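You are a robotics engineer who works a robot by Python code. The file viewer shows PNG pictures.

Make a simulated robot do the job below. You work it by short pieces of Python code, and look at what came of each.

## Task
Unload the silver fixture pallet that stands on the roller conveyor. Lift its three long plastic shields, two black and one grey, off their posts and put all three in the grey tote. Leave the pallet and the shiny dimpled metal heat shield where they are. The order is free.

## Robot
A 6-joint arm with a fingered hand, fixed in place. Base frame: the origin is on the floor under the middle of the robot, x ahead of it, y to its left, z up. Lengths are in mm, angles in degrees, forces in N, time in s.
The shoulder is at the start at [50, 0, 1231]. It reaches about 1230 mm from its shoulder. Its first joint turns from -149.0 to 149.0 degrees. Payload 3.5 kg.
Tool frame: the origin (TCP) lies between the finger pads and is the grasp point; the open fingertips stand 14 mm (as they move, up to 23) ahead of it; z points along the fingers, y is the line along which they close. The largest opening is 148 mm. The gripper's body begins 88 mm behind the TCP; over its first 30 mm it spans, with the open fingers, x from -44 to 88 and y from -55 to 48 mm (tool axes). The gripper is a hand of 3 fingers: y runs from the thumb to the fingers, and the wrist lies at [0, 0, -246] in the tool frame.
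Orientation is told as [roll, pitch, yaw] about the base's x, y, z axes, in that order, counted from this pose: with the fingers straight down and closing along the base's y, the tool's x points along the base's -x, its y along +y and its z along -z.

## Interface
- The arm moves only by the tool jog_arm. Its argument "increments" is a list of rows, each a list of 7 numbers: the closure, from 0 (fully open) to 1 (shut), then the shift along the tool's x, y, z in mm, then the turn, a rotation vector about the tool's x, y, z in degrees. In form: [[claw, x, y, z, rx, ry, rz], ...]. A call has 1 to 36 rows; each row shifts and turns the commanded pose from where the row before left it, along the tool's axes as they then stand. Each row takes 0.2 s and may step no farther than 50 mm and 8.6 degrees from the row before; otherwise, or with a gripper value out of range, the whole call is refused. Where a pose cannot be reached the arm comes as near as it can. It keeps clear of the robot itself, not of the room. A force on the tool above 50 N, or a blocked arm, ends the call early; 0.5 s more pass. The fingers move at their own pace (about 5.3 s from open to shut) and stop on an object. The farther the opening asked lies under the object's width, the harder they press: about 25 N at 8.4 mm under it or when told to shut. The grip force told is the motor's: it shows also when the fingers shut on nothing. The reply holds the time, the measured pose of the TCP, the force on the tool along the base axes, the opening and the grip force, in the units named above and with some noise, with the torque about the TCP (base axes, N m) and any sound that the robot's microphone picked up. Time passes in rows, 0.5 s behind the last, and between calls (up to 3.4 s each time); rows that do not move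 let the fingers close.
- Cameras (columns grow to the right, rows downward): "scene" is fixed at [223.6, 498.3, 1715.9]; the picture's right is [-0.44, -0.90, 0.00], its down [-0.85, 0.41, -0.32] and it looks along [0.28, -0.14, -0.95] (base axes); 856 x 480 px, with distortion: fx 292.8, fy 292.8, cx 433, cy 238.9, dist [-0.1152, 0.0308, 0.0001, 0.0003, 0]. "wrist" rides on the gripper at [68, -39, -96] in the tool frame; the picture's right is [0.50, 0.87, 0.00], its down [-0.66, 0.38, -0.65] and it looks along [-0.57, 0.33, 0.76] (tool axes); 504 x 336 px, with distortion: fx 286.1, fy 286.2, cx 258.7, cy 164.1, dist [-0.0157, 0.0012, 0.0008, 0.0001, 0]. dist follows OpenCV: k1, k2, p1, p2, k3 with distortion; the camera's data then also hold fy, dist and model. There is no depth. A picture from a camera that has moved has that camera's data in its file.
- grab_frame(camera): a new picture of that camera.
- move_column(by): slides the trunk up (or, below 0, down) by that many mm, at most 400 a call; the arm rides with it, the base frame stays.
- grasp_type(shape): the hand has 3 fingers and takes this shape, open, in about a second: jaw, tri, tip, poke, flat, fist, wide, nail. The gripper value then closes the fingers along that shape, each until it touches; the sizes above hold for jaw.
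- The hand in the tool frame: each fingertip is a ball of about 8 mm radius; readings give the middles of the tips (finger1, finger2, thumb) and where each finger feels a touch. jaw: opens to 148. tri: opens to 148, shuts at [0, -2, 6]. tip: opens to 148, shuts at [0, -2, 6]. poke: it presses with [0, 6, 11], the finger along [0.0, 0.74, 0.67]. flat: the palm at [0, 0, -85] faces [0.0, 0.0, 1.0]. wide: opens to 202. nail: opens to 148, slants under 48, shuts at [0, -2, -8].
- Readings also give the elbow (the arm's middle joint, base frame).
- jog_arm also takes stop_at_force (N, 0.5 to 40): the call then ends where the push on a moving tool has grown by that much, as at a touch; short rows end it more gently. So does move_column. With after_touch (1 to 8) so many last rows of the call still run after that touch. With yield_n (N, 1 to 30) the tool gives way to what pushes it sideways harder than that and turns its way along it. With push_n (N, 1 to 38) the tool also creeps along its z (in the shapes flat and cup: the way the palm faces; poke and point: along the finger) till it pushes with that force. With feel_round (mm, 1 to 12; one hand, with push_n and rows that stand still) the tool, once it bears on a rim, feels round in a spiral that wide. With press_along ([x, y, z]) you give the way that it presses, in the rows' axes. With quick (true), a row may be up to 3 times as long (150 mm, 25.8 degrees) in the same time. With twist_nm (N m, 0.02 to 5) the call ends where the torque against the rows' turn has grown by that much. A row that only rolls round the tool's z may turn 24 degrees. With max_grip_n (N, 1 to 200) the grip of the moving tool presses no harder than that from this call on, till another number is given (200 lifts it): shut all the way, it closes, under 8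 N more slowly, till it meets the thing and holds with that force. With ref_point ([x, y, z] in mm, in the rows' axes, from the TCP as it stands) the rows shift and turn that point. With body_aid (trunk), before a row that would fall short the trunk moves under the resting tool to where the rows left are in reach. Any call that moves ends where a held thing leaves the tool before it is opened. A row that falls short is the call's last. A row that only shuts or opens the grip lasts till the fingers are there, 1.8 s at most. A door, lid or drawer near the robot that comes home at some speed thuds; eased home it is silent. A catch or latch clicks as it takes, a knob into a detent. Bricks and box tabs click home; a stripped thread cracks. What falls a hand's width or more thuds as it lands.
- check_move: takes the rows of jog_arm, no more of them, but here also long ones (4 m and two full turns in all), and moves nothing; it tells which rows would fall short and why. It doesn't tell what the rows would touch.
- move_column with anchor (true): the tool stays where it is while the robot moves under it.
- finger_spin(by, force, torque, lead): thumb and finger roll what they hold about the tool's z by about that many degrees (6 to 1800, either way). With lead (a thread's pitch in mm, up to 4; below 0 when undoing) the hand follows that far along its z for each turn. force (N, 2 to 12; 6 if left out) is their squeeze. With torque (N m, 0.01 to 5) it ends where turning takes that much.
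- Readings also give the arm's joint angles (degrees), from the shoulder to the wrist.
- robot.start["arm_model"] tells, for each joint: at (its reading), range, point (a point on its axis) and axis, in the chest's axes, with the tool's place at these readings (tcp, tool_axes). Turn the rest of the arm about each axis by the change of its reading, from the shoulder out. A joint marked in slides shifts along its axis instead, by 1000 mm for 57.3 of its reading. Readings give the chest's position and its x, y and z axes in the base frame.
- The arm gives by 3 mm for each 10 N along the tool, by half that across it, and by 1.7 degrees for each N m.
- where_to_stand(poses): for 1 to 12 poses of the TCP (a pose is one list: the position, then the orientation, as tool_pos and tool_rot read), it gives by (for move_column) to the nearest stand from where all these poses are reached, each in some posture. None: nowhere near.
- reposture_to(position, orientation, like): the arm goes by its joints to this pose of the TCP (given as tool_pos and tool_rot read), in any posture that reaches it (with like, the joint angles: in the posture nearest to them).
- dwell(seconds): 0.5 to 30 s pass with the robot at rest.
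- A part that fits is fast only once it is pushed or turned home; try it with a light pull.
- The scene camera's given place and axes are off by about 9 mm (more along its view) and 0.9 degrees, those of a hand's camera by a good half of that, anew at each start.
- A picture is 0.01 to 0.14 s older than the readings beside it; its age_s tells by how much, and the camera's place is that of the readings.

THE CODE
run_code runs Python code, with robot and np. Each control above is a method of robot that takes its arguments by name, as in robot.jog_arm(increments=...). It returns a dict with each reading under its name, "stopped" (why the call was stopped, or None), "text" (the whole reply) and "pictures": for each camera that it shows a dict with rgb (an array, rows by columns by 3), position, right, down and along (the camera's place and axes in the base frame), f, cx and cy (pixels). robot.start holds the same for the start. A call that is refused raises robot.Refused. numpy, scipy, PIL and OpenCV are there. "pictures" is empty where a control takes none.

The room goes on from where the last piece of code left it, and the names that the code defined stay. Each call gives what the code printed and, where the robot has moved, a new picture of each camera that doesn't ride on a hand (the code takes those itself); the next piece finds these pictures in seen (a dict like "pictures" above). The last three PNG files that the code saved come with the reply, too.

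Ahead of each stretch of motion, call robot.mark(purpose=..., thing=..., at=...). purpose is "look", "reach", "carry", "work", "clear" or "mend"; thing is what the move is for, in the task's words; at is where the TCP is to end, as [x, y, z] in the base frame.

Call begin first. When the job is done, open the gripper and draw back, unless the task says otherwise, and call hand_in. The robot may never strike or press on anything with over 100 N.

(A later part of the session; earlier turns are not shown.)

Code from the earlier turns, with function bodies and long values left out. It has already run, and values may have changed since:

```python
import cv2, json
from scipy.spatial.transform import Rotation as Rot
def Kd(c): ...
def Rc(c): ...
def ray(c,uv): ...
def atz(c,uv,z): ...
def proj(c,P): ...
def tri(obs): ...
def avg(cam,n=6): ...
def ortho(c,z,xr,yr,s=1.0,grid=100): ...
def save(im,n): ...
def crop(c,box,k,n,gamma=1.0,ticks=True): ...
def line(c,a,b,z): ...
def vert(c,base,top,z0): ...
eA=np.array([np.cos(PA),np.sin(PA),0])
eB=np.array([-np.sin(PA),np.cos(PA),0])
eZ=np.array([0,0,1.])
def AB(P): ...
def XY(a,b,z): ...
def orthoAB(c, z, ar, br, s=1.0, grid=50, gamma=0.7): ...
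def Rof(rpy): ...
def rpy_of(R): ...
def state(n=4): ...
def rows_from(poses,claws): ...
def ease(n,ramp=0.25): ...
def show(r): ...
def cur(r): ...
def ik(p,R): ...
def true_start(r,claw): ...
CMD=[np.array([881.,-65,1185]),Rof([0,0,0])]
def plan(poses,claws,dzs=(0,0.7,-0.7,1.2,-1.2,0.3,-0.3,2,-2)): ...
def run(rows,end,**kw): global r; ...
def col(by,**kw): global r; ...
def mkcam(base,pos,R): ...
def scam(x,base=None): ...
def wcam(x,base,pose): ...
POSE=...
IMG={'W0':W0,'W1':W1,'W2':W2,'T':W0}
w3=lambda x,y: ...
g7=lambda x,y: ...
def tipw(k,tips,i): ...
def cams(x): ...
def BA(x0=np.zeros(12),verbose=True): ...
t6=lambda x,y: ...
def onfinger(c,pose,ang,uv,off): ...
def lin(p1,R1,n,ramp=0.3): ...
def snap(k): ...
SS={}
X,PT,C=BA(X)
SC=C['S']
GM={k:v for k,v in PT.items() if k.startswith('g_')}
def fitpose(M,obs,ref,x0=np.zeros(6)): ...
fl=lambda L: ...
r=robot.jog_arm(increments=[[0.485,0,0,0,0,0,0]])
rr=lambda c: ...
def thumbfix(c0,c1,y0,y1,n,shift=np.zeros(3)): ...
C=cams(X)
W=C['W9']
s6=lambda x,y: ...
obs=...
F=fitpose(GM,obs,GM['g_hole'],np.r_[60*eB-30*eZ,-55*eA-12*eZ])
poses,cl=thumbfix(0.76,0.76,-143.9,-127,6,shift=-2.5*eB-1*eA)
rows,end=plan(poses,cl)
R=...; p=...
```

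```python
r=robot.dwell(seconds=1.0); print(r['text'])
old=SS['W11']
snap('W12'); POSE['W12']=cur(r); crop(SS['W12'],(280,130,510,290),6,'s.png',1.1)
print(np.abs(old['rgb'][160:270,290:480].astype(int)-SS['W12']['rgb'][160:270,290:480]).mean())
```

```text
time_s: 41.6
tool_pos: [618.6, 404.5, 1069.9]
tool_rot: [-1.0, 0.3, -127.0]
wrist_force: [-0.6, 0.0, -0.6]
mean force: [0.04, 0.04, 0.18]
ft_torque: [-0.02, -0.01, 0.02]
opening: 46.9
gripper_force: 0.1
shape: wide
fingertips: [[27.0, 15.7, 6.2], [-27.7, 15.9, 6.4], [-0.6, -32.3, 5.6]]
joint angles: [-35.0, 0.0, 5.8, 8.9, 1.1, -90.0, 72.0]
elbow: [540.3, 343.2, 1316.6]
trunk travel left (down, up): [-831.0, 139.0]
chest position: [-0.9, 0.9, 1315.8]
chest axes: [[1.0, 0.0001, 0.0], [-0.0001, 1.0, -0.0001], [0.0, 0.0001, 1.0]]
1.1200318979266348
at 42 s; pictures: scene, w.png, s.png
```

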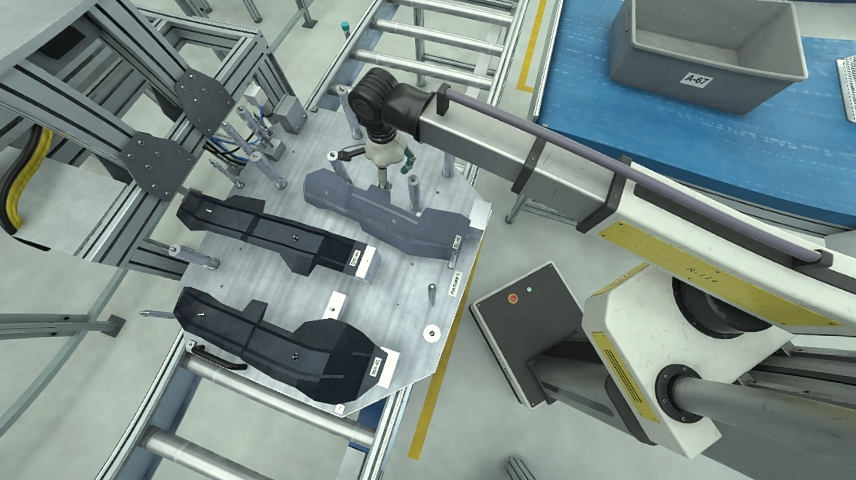

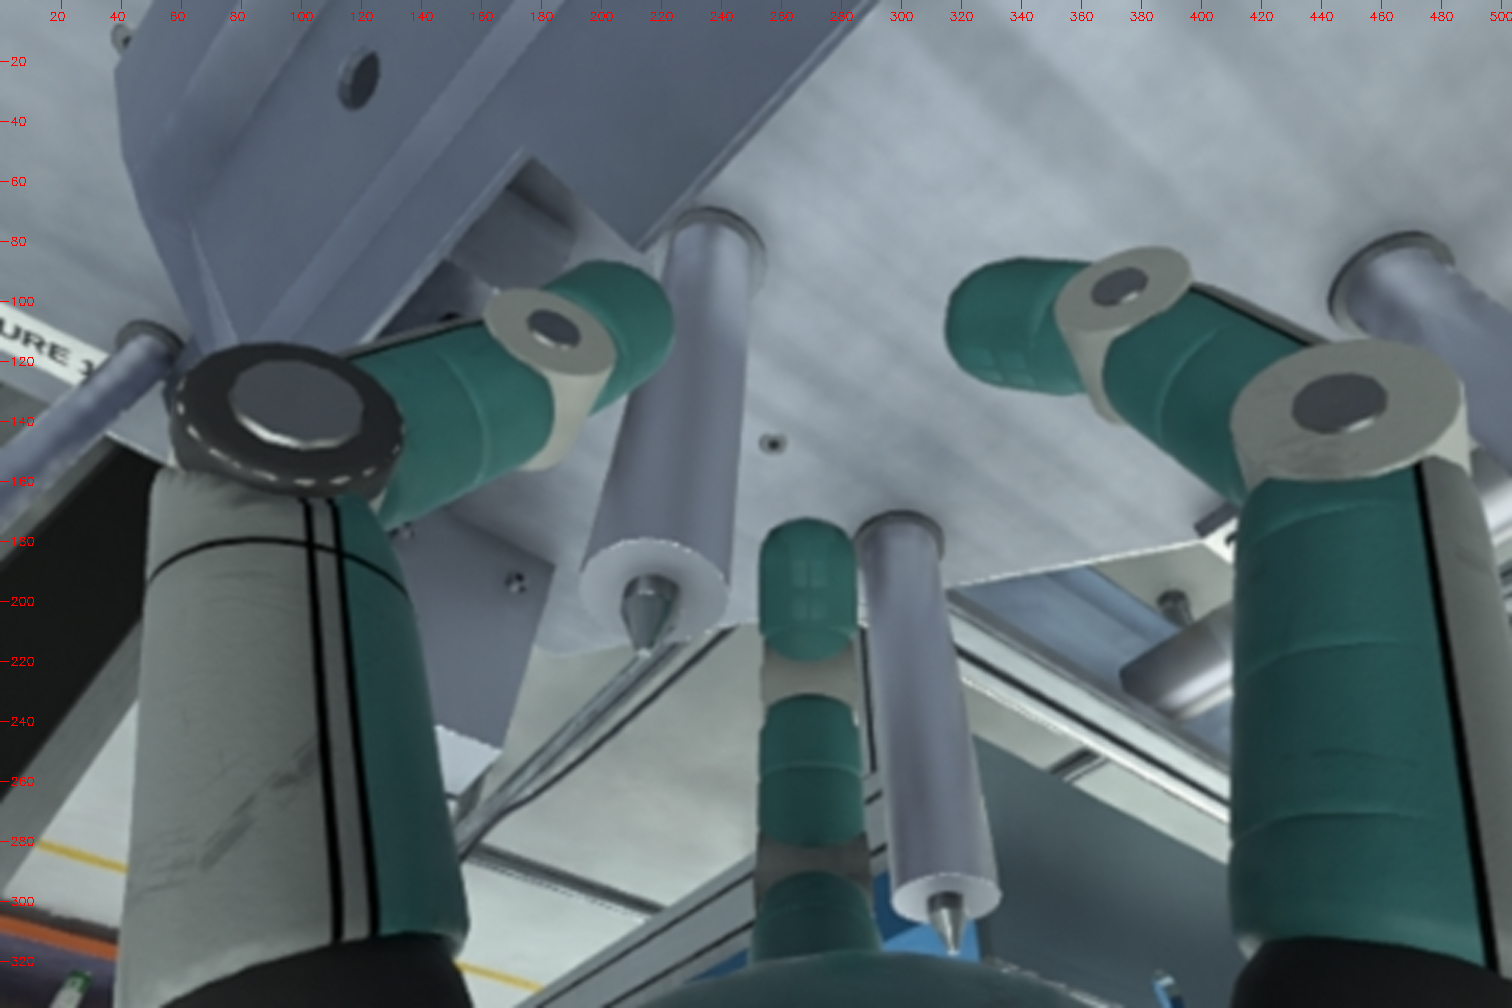

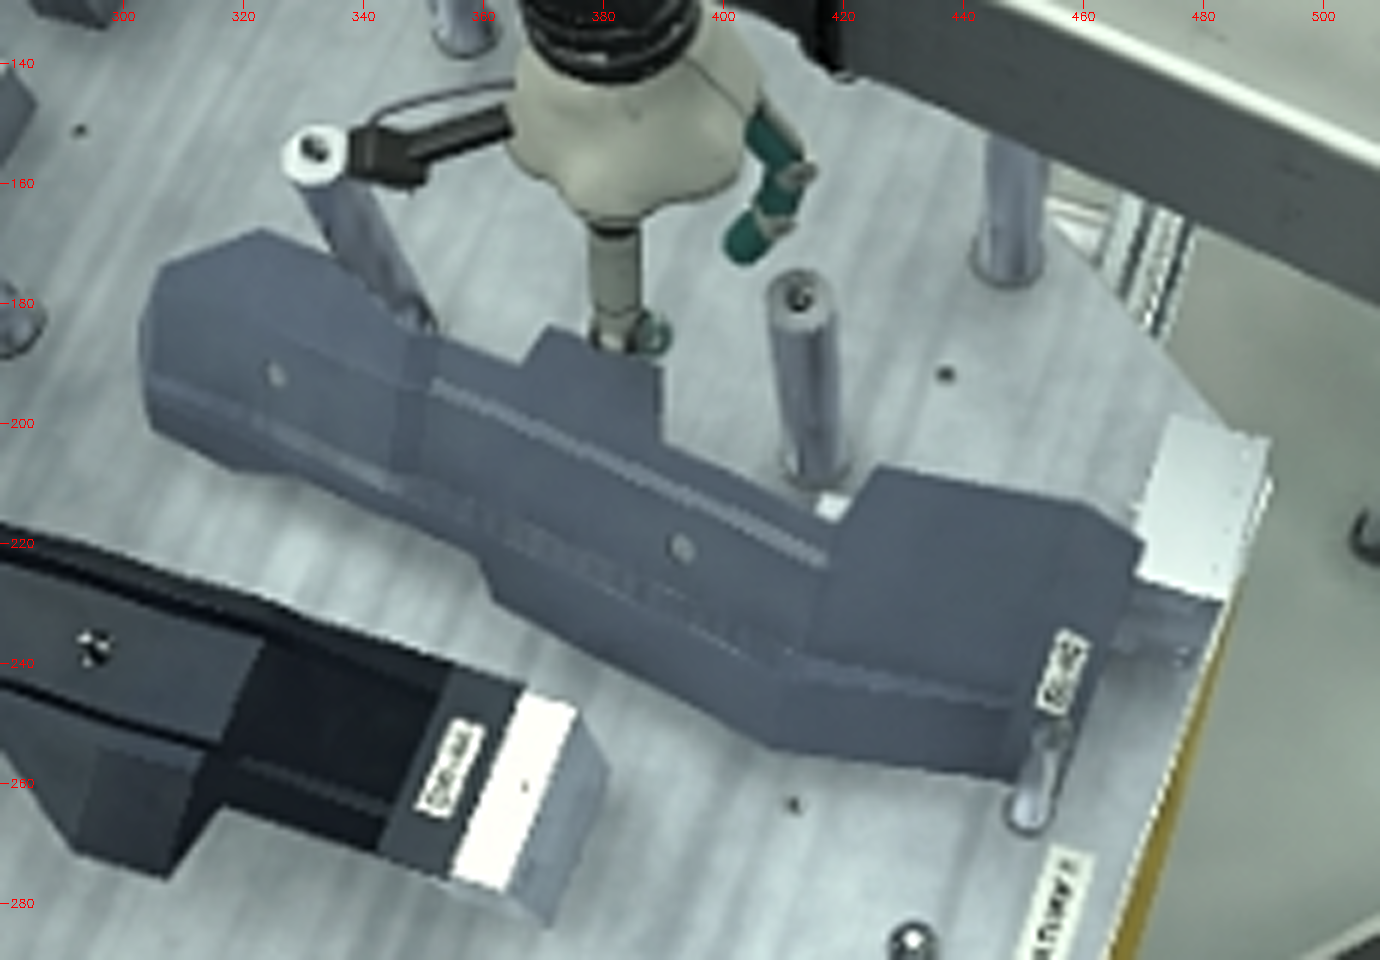

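```python
C=cams(X);W=C['W12']
obs=[('g_hole',W,w3(360,79),2),('g_tab_near',W,w3(638,250),2),('g_tabroot_near',W,w3(524,148),2),
('g_fl_out',SC,s6(495,600),.7),('g_fl_in',SC,s6(477,558),.7),('g_hole',SC,s6(682,546),.7),('g_hole2',SC,s6(277,374),.7),('g_end-',SC,s6(1146,542),.7),('g_bend+',SC,s6(772,748),.7),('g_tab_near',SC,s6(663,367),.7),('g_tabroot_near',SC,s6(663,441),.7),('g_tab_far',SC,s6(549,325),.7),('g_tabroot_far',SC,s6(520,366),.7),('g_spike',SC,s6(878,464),.7),('g_bend-',SC,s6(838,523),.7),('g_step_lo',SC,s6(441,337),.7)]
F=fitpose(GM,obs,GM['g_hole'],np.r_[60*eB-30*eZ,-55*eA-12*eZ])
for n in GM: print(n,AB(GM[n]).round(1),AB(F(GM[n])).round(1))
ex=[atz(SC,g7(*uv),z) for uv,z in [((520,215),1064),((395,183),1064),((215,230),1055),((92,352),1047),((78,380),1045),((110,417),1048),((245,445),1065),((375,423),1072)]]
for P in ex: print(AB(P).round(),AB(F(P)).round())
GOUT=np.array([GM[n] for n in('g_end-','g_spike','g_bend-','g_tabroot_near','g_tab_near','g_tab_far','g_tabroot_far','g_step_lo','g_step_hi')]+ex+[GM[n] for n in('g_fl_in','g_fl_out','g_bend+','g_end+')])
ab=np.array([AB(p) for p in GOUT]); m=cv2.moments(ab[:,:2].astype(np.float32)); print('centroid',m['m10']/m['m00'],m['m01']/m['m00'],m['m00'])
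print('com',AB(F(XY(708,-165,1048))))
nrm=F(GM['g_hole']+eZ)-F(GM['g_hole']); print('normal',AB(nrm))
print('pinch',AB(F(XY(715,-214,1051))),AB(F(XY(715,-175,1056))))
```

```text
shift [ 26.7  97.2 -71.4] rot(a,b,z) [-48.6  10.5  -6.3] res [-0.5 -0.1  0.4  0.2  0.9  1.8  0.3 -0.1 -0.1 -0.6 -0.1  1.1  0.  -0.8
 -0.2 -0.1  0.2  0.3 -1.2  0.1  0.   0.2 -1.   0.9  0.8 -0.2  1.4  0.
 -1.1  0.4 -0.8  2.1]
g_fl_in [ 762.8 -127.7 1068.1] [790.2 -55.1 950.4]
g_fl_out [ 752.8 -105.9 1063.2] [779.9 -42.7 931.9]
g_tabroot_far [ 760.6 -220.1 1050.9] [ 782.3 -128.  1009.2]
g_tab_far [ 750.7 -241.9 1053. ] [ 772.5 -139.1 1028.2]
g_tab_near [ 693.3 -244.6 1052. ] [ 716.1 -131.8 1036.3]
g_tabroot_near [ 684.7 -212.7 1052.7] [ 708.6 -108.9 1013.7]
g_hole [ 663.8 -169.6 1059.1] [690.5 -72.3 987.8]
g_spike [ 587.1 -237.8 1042.8] [ 610.5 -116.1 1037.7]
g_end- [ 480.4 -229.5 1000.3] [ 497.5 -123.8 1016.5]
g_bend+ [ 601.   -93.2 1060.8] [631.2 -10.4 938.7]
g_bend- [ 599.6 -206.9 1051.7] [ 625.3  -91.4 1018.7]
g_step_lo [ 800.9 -217.4 1059.8] [ 823.6 -126.6 1008.2]
g_step_hi [ 812.3 -218.6 1067.3] [ 836.3 -123.8 1012.5]
g_pin [ 662.6 -170.4 1068.8] [691.3 -65.5 994.8]
g_hole2 [ 886.4 -175.2 1066. ] [ 909.5 -108.8  970.3]
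g_end+ [ 482.   -94.4 1000.2] [502.3 -35.4 914.4]
[ 850. -234. 1064.] [ 872. -143. 1018.]
[ 903. -235. 1064.] [ 924. -152. 1012.]
[ 968. -201. 1055.] [ 986. -148.  973.]
[ 996. -141. 1047.] [1014. -119.  919.]
[ 997. -129. 1045.] [1014. -113.  909.]
[ 975. -116. 1048.] [994. -98. 904.]
[ 908. -112. 1065.] [932. -72. 919.]
[ 861. -130. 1072.] [887. -71. 943.]
centroid 716.0275768333573 -166.49079939663562 58689.46410955838
com [731.55128671 -85.04412182 971.94273887]
normal [0.20538403 0.73504251 0.64616554]
pinch [ 737.86176247 -116.1901924  1010.00978739] [739.80753944 -86.91787196 983.8306887 ]
at 42 s; pictures: none, as the robot has not moved
```

```python
FT={8:[(38,-100),(50,-38),(25,-11),(8,6)],32:[(38,-100),(57,-42),(44,-13),(32,6)],63:[(38,-100),(64,-46),(66,-15),(63,6)],82:[(38,-100),(66,-47),(77,-16),(82,6)],109:[(38,-100),(77,-60),(97,-33),(109,-11)]}
def fpts(rad):
    ks=sorted(FT); J=np.array([[np.interp(rad,ks,[FT[k][j][i] for k in ks]) for i in(0,1)] for j in range(4)])
    out=[]
    for ang in(30,150,-90):
        e=np.array([np.cos(np.radians(ang)),np.sin(np.radians(ang)),0]);L=[]
        for j,(ra,rb) in enumerate(((12,12),(12,11),(10.5,8.5))):
            for t in np.linspace(0,1,12):
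                q=J[j]+(J[j+1]-J[j])*t; L.append(np.r_[e*q[0]+eZ*q[1],ra+(rb-ra)*t])
        out.append(np.array(L))
    return out
def dpost(P,a,b,top,rad=15):
    d=np.hypot(P@eA-a,P@eB-b)
    f=lambda R_,T_:np.hypot(np.maximum(d-R_,0),np.maximum(P[:,2]-T_,0))
    return np.minimum(f(rad,top),f(4,top+13))
RF=np.c_[F(eA)-F(0*eA),F(eB)-F(0*eA),F(eZ)-F(0*eA)]
ax=RF@np.array([np.cos(np.radians(2)),-np.sin(np.radians(2)),0]); nn=RF[:,2]
PIN=F(XY(722,-211,1051))
def pinchpose(mis,lam):
    R=np.c_[ax,-nn,np.cross(ax,-nn)]
    R=R@Rot.from_euler('y',-lam,degrees=True).as_matrix()@Rot.from_euler('x',-mis,degrees=True).as_matrix()
    return PIN-R@np.array([0,-3.2,6]),R
for mis in(0,10,20,30):
  for lam in(0,10,20):
    p,R=pinchpose(mis,lam)
    cl=[min((dpost(p+f[:,:3]@R.T,663,-170,1056)-f[:,3]).min() for f in fpts(rad)).round(1) for rad in(12,35)]
    print(mis,lam,AB(p).round(),AB(R[:,2]).round(2),cl,{k:float(v) for k,v in ik(p,R).items()})
```

```text
0 0 [ 744. -122. 1009.] [ 0.06  0.65 -0.76] [np.float64(5.2), np.float64(-1.7)] {'q1': -26.5, 'rad': 736.9, 'wz': 1195.6, 'q5': 39.8, 'q6': -99.3, 'q7': 87.0}
0 10 [ 745. -122. 1009.] [-0.11  0.67 -0.73] [np.float64(11.4), np.float64(5.2)] {'q1': -27.2, 'rad': 779.4, 'wz': 1188.7, 'q5': 39.5, 'q6': -108.9, 'q7': 87.4}
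0 20 [ 746. -122. 1009.] [-0.28  0.68 -0.68] [np.float64(19.8), np.float64(15.1)] {'q1': -28.1, 'rad': 819.6, 'wz': 1176.2, 'q5': 39.3, 'q6': -118.3, 'q7': 88.0}
10 0 [ 744. -121. 1010.] [ 0.02  0.51 -0.86] [np.float64(8.2), np.float64(1.1)] {'q1': -29.3, 'rad': 735.0, 'wz': 1221.4, 'q5': 30.1, 'q6': -97.3, 'q7': 87.9}
10 10 [ 745. -121. 1010.] [-0.15  0.54 -0.83] [np.float64(14.2), np.float64(7.9)] {'q1': -29.8, 'rad': 777.3, 'wz': 1214.6, 'q5': 29.7, 'q6': -106.9, 'q7': 86.4}
10 20 [ 746. -121. 1010.] [-0.31  0.54 -0.78] [np.float64(22.9), np.float64(18.1)] {'q1': -30.6, 'rad': 817.5, 'wz': 1202.3, 'q5': 29.1, 'q6': -116.3, 'q7': 85.1}
20 0 [ 744. -120. 1011.] [-0.02  0.36 -0.93] [np.float64(12.1), np.float64(5.2)] {'q1': -32.4, 'rad': 734.0, 'wz': 1240.7, 'q5': 20.3, 'q6': -95.8, 'q7': 89.5}
20 10 [ 745. -121. 1011.] [-0.18  0.38 -0.91] [np.float64(17.5), np.float64(11.3)] {'q1': -32.7, 'rad': 774.8, 'wz': 1234.2, 'q5': 20.0, 'q6': -105.0, 'q7': 86.3}
20 20 [ 746. -121. 1011.] [-0.33  0.38 -0.86] [np.float64(26.1), np.float64(21.1)] {'q1': -33.3, 'rad': 813.6, 'wz': 1222.4, 'q5': 19.3, 'q6': -114.2, 'q7': 83.2}
30 0 [ 744. -120. 1012.] [-0.05  0.2  -0.98] [np.float64(17.0), np.float64(10.5)] {'q1': -35.7, 'rad': 734.6, 'wz': 1252.8, 'q5': 10.6, 'q6': -95.0, 'q7': 91.8}
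30 10 [ 746. -120. 1012.] [-0.2   0.22 -0.96] [np.float64(21.6), np.float64(15.6)] {'q1': -35.8, 'rad': 772.3, 'wz': 1246.8, 'q5': 10.5, 'q6': -103.6, 'q7': 86.9}
30 20 [ 747. -120. 1012.] [-0.35  0.22 -0.91] [np.float64(29.6), np.float64(24.9)] {'q1': -36.2, 'rad': 808.6, 'wz': 1236.0, 'q5': 9.7, 'q6': -112.2, 'q7': 82.0}
at 42 s; pictures: none, as the robot has not moved
```

```python
from scipy.spatial import cKDTree
poly=ab[:,:2].astype(np.float32)
pc=[]
for a in np.arange(600,830,1.5):
    for b in np.arange(-250,-90,1.5):
        if cv2.pointPolygonTest(poly,(float(a),float(b)),False)>=0:
            z=np.interp(b,[-245,-199,-193,-149,-143,-100],[1052.5,1052,1059,1059,1064,1063])
            pc+=[XY(a,b,z),XY(a,b,z-3)]
pc=np.array(pc); KD=cKDTree(np.array([F(q) for q in pc]))
pP,RP=pinchpose(10,10)
for rad in(32,36,40):
  for db in(-15,-12,-9,-6,-3,0):
    res=np.full(4,99.)
    for dz in np.arange(0,70,3):
        p=pP+db*eB+dz*eZ+3*eA
        for i,f in enumerate(fpts(rad)):
            Q=p+f[:,:3]@RP.T
            res[i]=min(res[i],(KD.query(Q)[0]-f[:,3]).min()); res[3]=min(res[3],(dpost(Q,663,-170,1056)-f[:,3]).min())
    print(rad,db,res.round(1))
```

```text
32 -15 [-0.7  2.2  8.3 12.1]
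32 -12 [-3.6 -0.8 10.5 11.5]
32 -9 [-6.4 -3.7 12.7 11.2]
32 -6 [-8.1 -6.5 15.  11. ]
32 -3 [-8.1 -8.  15.5 11.2]
32 0 [-8.3 -8.3 16.2 11.5]
36 -15 [ 1.6  4.3 12.2 11.5]
36 -12 [-1.2  1.4 14.5 10.9]
36 -9 [-3.7 -1.3 16.7 10.5]
36 -6 [-6.1 -3.8 17.7 10.3]
36 -3 [-7.8 -6.2 18.3 10.4]
36 0 [-7.9 -6.5 19.3 10.7]
40 -15 [ 4.6  6.9 16.2 10.9]
40 -12 [ 1.9  4.3 18.4 10.2]
40 -9 [-0.7  2.  19.8  9.8]
40 -6 [-2.8 -0.4 20.5  9.5]
40 -3 [-4.7 -2.3 21.4  9.6]
40 0 [-6.2 -3.  22.6  9.8]
at 42 s; pictures: none, as the robot has not moved
```

```python
robot.mark(purpose='mend',thing='grey shield',at=list(map(float,pP)))
cc=lambda rad:1-(rad-8)/101
CMD[0],CMD[1]=true_start(r,0.76)
pA=pP-20*eB+3*eA
rows,end=plan(lin(pA,RP,8),cc(40))
if rows:
    run(rows,end)
    snap('W13'); POSE['W13']=cur(r); 
    C=cams(X); im=cv2.resize(IMG['W13']['rgb'],None,fx=3,fy=3,interpolation=cv2.INTER_CUBIC)
    cv2.polylines(im,[((proj(C['W13'],[F(q) for q in GOUT[:8]])+.5)*3).astype(np.int32)],False,(255,0,0),1); save(im,'w0.png')
    dz=pA[2]-r['tool_pos'][2]; print(dz)
    col(dz,stop_at_force=3)
    if r['stopped']: CMD[0],CMD[1]=true_start(r,cc(40))
    snap('W14'); POSE['W14']=cur(r); crop(SS['W14'],(280,130,510,290),6,'s.png',1.1)
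    C=cams(X); im=cv2.resize(IMG['W14']['rgb'],None,fx=3,fy=3,interpolation=cv2.INTER_CUBIC)
    cv2.polylines(im,[((proj(C['W14'],[F(q) for q in GOUT[:8]])+.5)*3).astype(np.int32)],False,(255,0,0),1); save(im,'w.png')
```

```text
dz 0 rows 8 max step 11.7 5.7
time_s: 43.7
tool_pos: [621.8, 440.0, 1111.7]
tool_rot: [-31.6, -12.9, -138.3]
wrist_force: [-0.7, 0.9, -0.3]
ft_torque: [-0.02, -0.02, 0.04]
opening: 63.2
gripper_force: 0.0
shape: wide
fingertips: [[34.4, 19.4, 6.4], [-35.1, 19.6, 5.5], [0.0, -40.1, 5.6]]
joint angles: [-28.5, 0.0, 8.4, 11.5, 29.2, -107.7, 85.1]
elbow: [654.8, 325.5, 1314.4]
joints allow a turn about the tool's z of: [80.0, -250.0]
trunk travel left (down, up): [-831.0, 139.0]
chest position: [-0.9, 0.9, 1315.8]
chest axes: [[1.0, 0.0, 0.0], [0.0, 1.0, -0.0001], [0.0, 0.0001, 1.0]]
-101.4162201276107
time_s: 50.5
tool_pos: [622.5, 441.8, 1010.0]
tool_rot: [-31.3, -12.8, -138.3]
wrist_force: [1.2, 0.0, 0.2]
ft_torque: [0.01, 0.04, 0.0]
opening: 63.2
gripper_force: 0.1
shape: wide
fingertips: [[34.4, 19.4, 6.4], [-35.1, 19.6, 5.5], [0.0, -40.1, 5.6]]
joint angles: [-28.5, 0.0, 8.5, 11.4, 29.1, -107.7, 85.0]
elbow: [656.1, 328.4, 1216.9]
trunk travel left (down, up): [-730.0, 240.0]
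chest position: [0.5, 0.3, 1215.7]
chest axes: [[1.0, 0.0, -0.0001], [0.0, 1.0, -0.0001], [0.0001, 0.0001, 1.0]]
at 50 s; pictures: scene, w0.png, s.png, w.png
```

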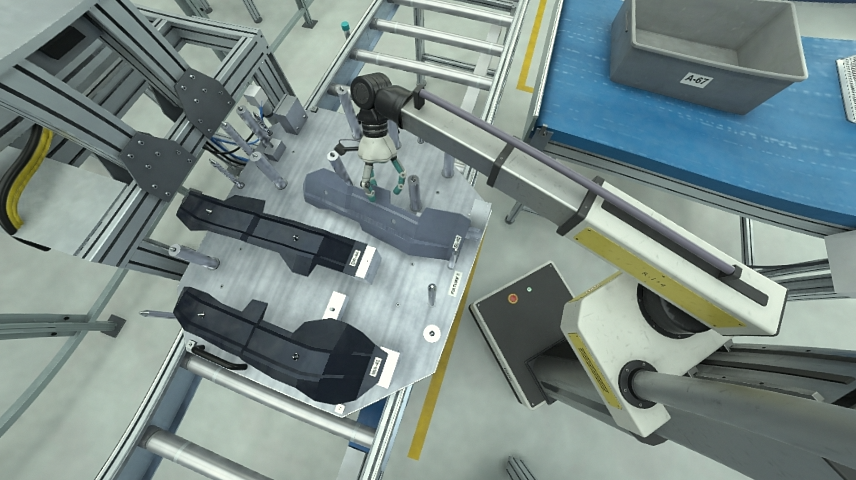

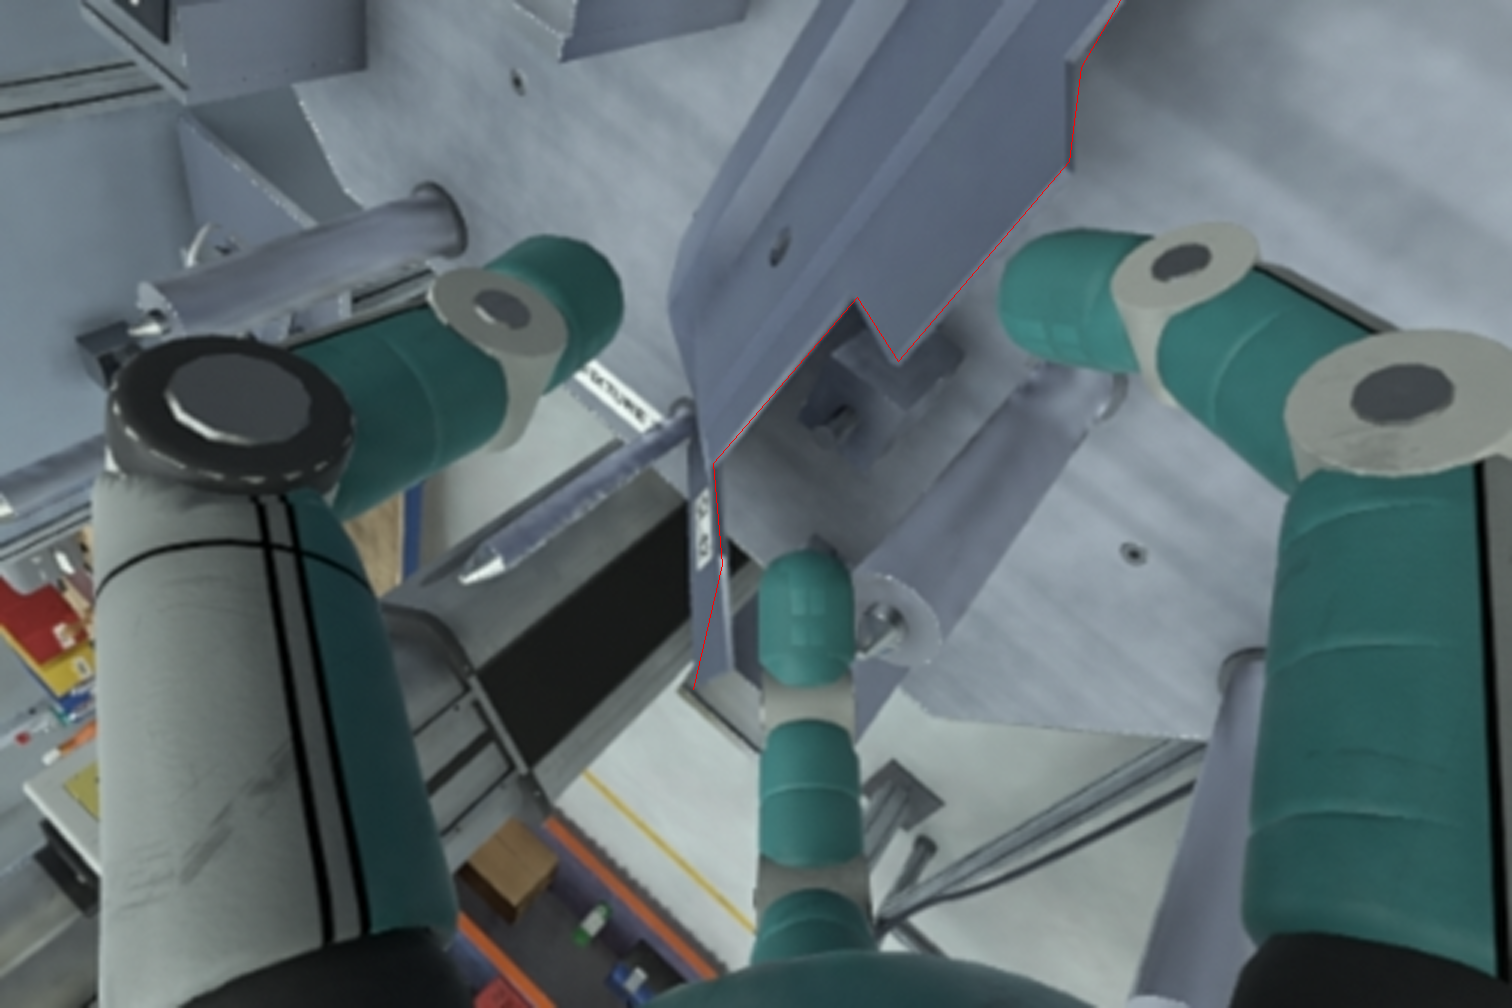

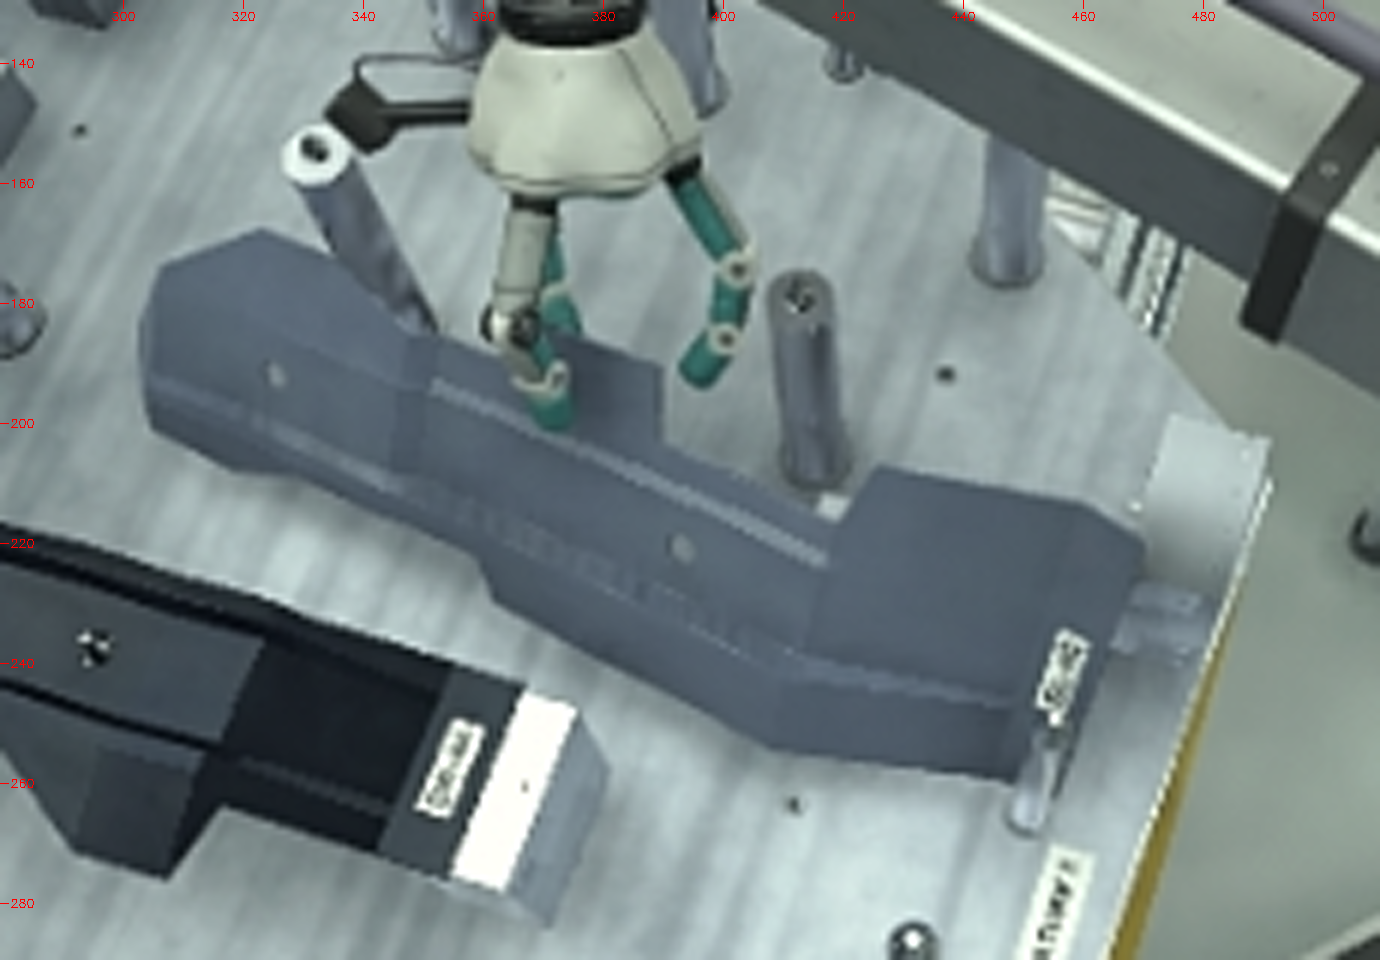

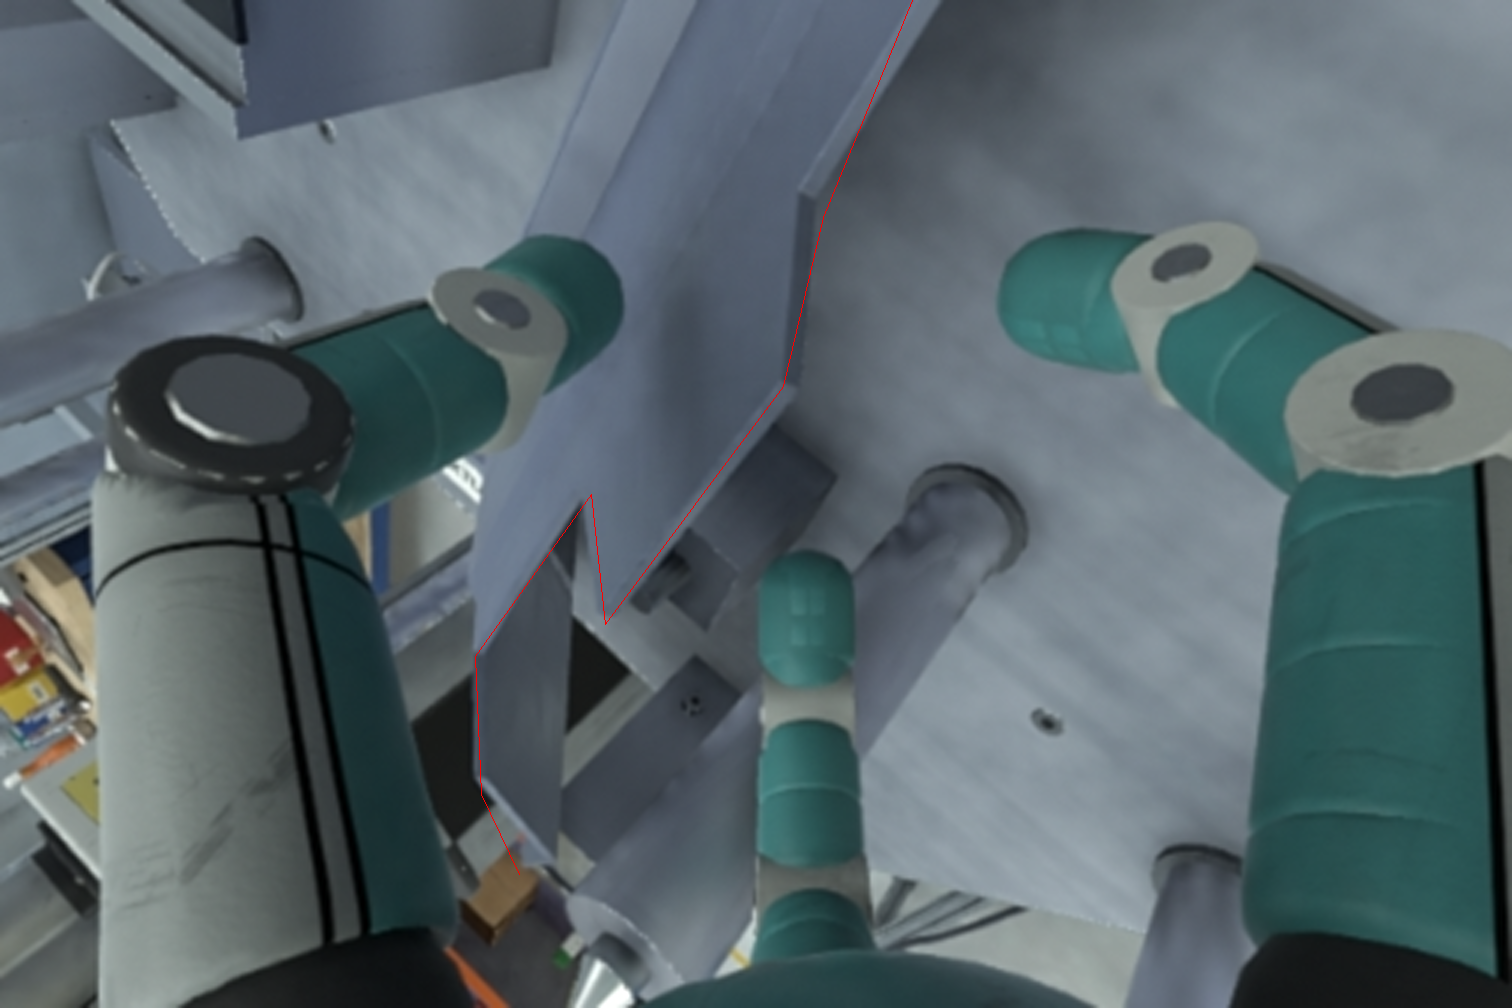

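```python
tgt=pP.copy(); tgt[2]=CMD[0][2]
poses=lin(tgt,RP,8)
cl=[cc(x) for x in np.linspace(40,16,9)[1:]]
poses+=[poses[-1]]*4; cl+=[1.0]*4
rows,end=plan(poses,cl)
if rows:
    run(rows,end,max_grip_n=18)
    if r['stopped']: CMD[0],CMD[1]=true_start(r,1.0)
    snap('W15'); POSE['W15']=cur(r); crop(SS['W15'],(280,130,510,290),6,'s.png',1.1)
```

```text
dz 0 rows 12 max step 3.2 0.0
time_s: 53.8
tool_pos: [604.4, 453.4, 1011.6]
tool_rot: [-31.3, -12.8, -138.3]
wrist_force: [-0.8, 1.3, -0.3]
mean force: [-0.53, 0.67, 0.22]
ft_torque: [0.04, 0.04, -0.02]
opening: 5.9
gripper_force: 18.3
shape: wide
fingertips: [[6.3, 2.8, 4.6], [-5.3, 2.8, 5.6], [0.3, -10.5, 5.7]]
touch: [-, -, [0.6, -5.7, 6.1]]
joint angles: [-29.9, 0.0, 8.2, 11.2, 29.5, -107.0, 86.3]
elbow: [637.2, 340.6, 1215.8]
joints allow a turn about the tool's z of: [80.0, -250.0]
trunk travel left (down, up): [-730.0, 240.0]
chest position: [0.4, 0.3, 1215.8]
chest axes: [[1.0, 0.0, 0.0], [0.0, 1.0, -0.0002], [0.0, 0.0002, 1.0]]
at 54 s; pictures: scene, w.png, s.png
```

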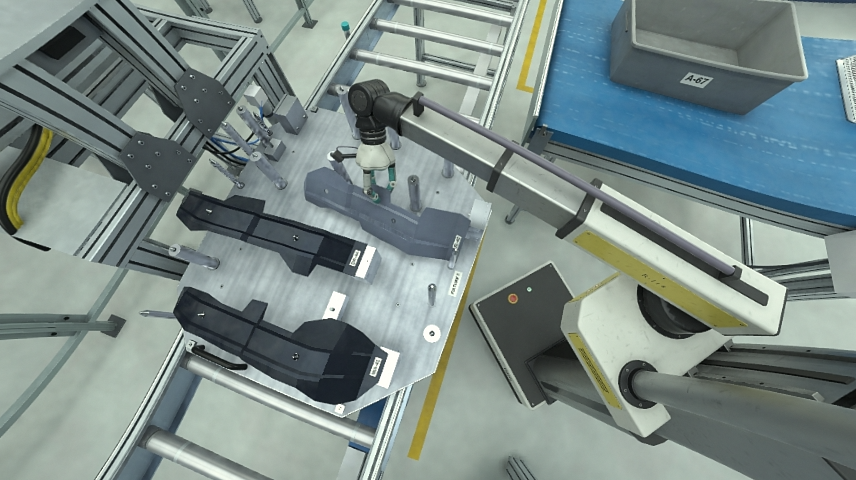

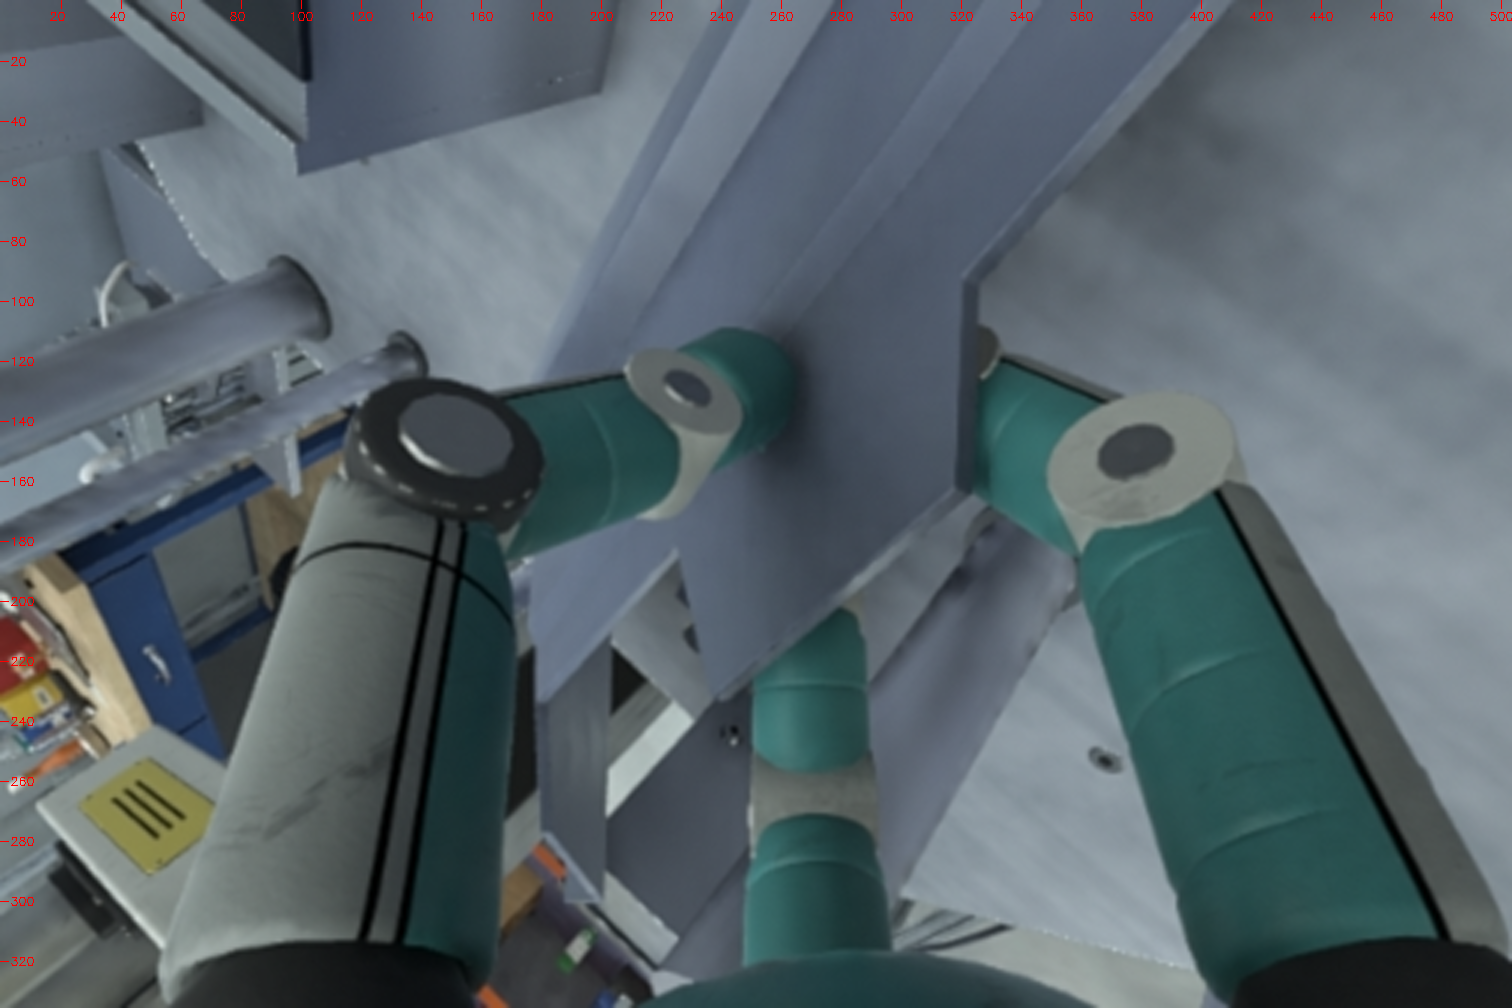

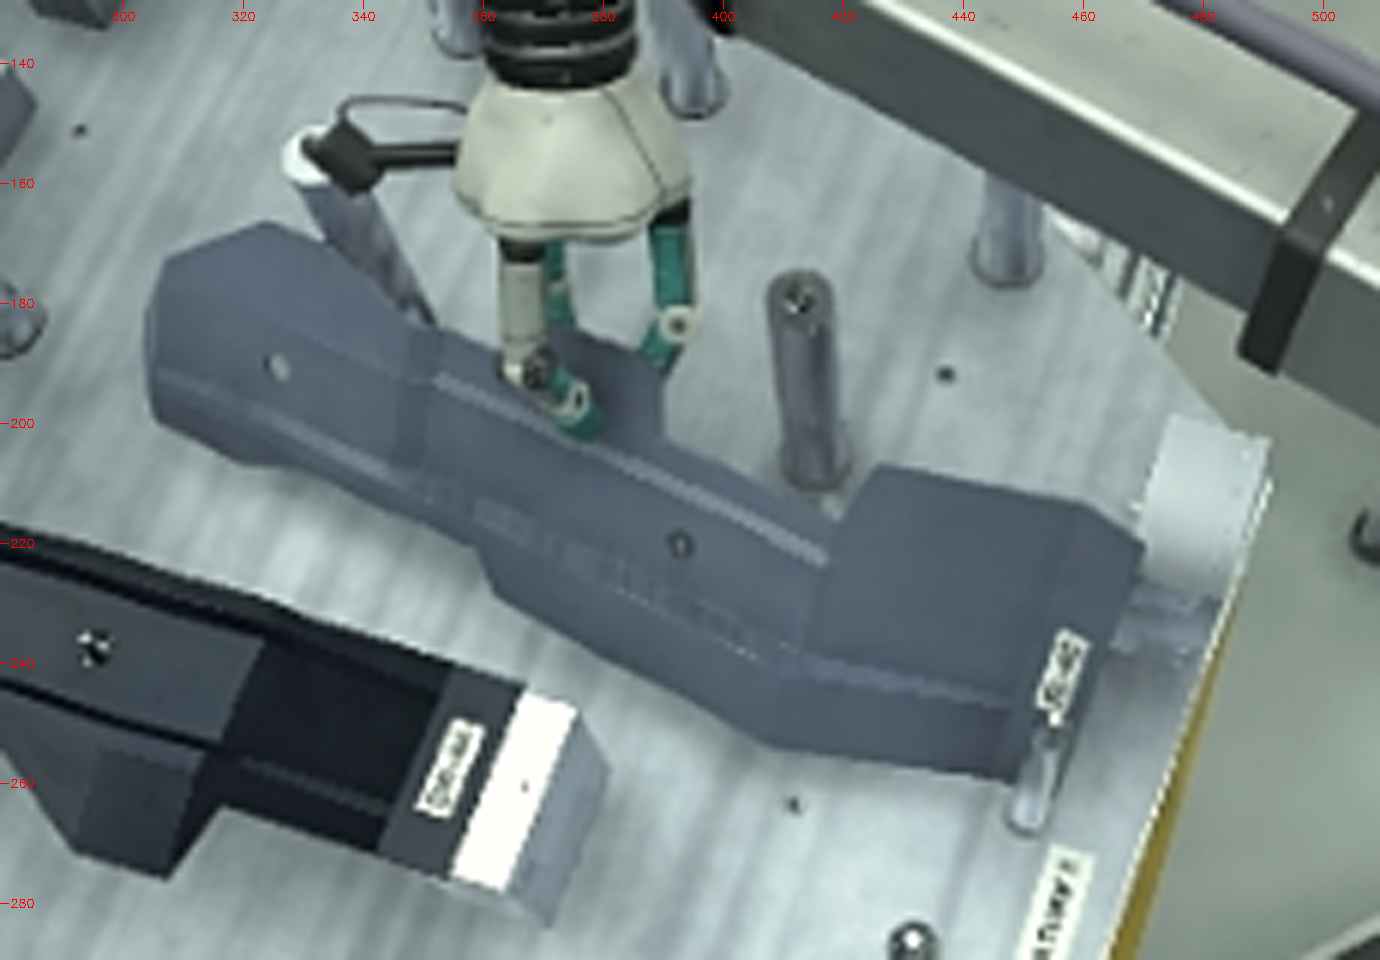

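```python
robot.mark(purpose='carry',thing='grey shield',at=list(map(float,XY(-175,-1180,965))))
col(15,stop_at_force=10)
if r['stopped']: CMD[0],CMD[1]=true_start(r,1.0)
snap('W16'); POSE['W16']=cur(r); crop(SS['W16'],(280,130,510,290),6,'s.png',1.1)
```

```text
time_s: 55.4
tool_pos: [606.2, 452.6, 1027.0]
tool_rot: [-31.2, -12.8, -138.3]
wrist_force: [-0.6, -0.6, -3.0]
ft_torque: [-0.04, -0.03, -0.01]
opening: 6.0
gripper_force: 18.0
shape: wide
fingertips: [[6.3, 1.7, 3.6], [-5.4, 2.2, 5.7], [0.3, -10.5, 5.7]]
touch: [-, -, [-0.1, -6.2, 6.3]]
joint angles: [-29.9, 0.0, 8.2, 11.2, 29.4, -106.9, 86.3]
elbow: [639.9, 337.0, 1231.2]
trunk travel left (down, up): [-745.0, 225.0]
chest position: [0.2, 0.6, 1230.3]
chest axes: [[1.0, 0.0, -0.0001], [0.0, 1.0, -0.0001], [0.0001, 0.0001, 1.0]]
at 55 s; pictures: scene, w.png, s.png
```

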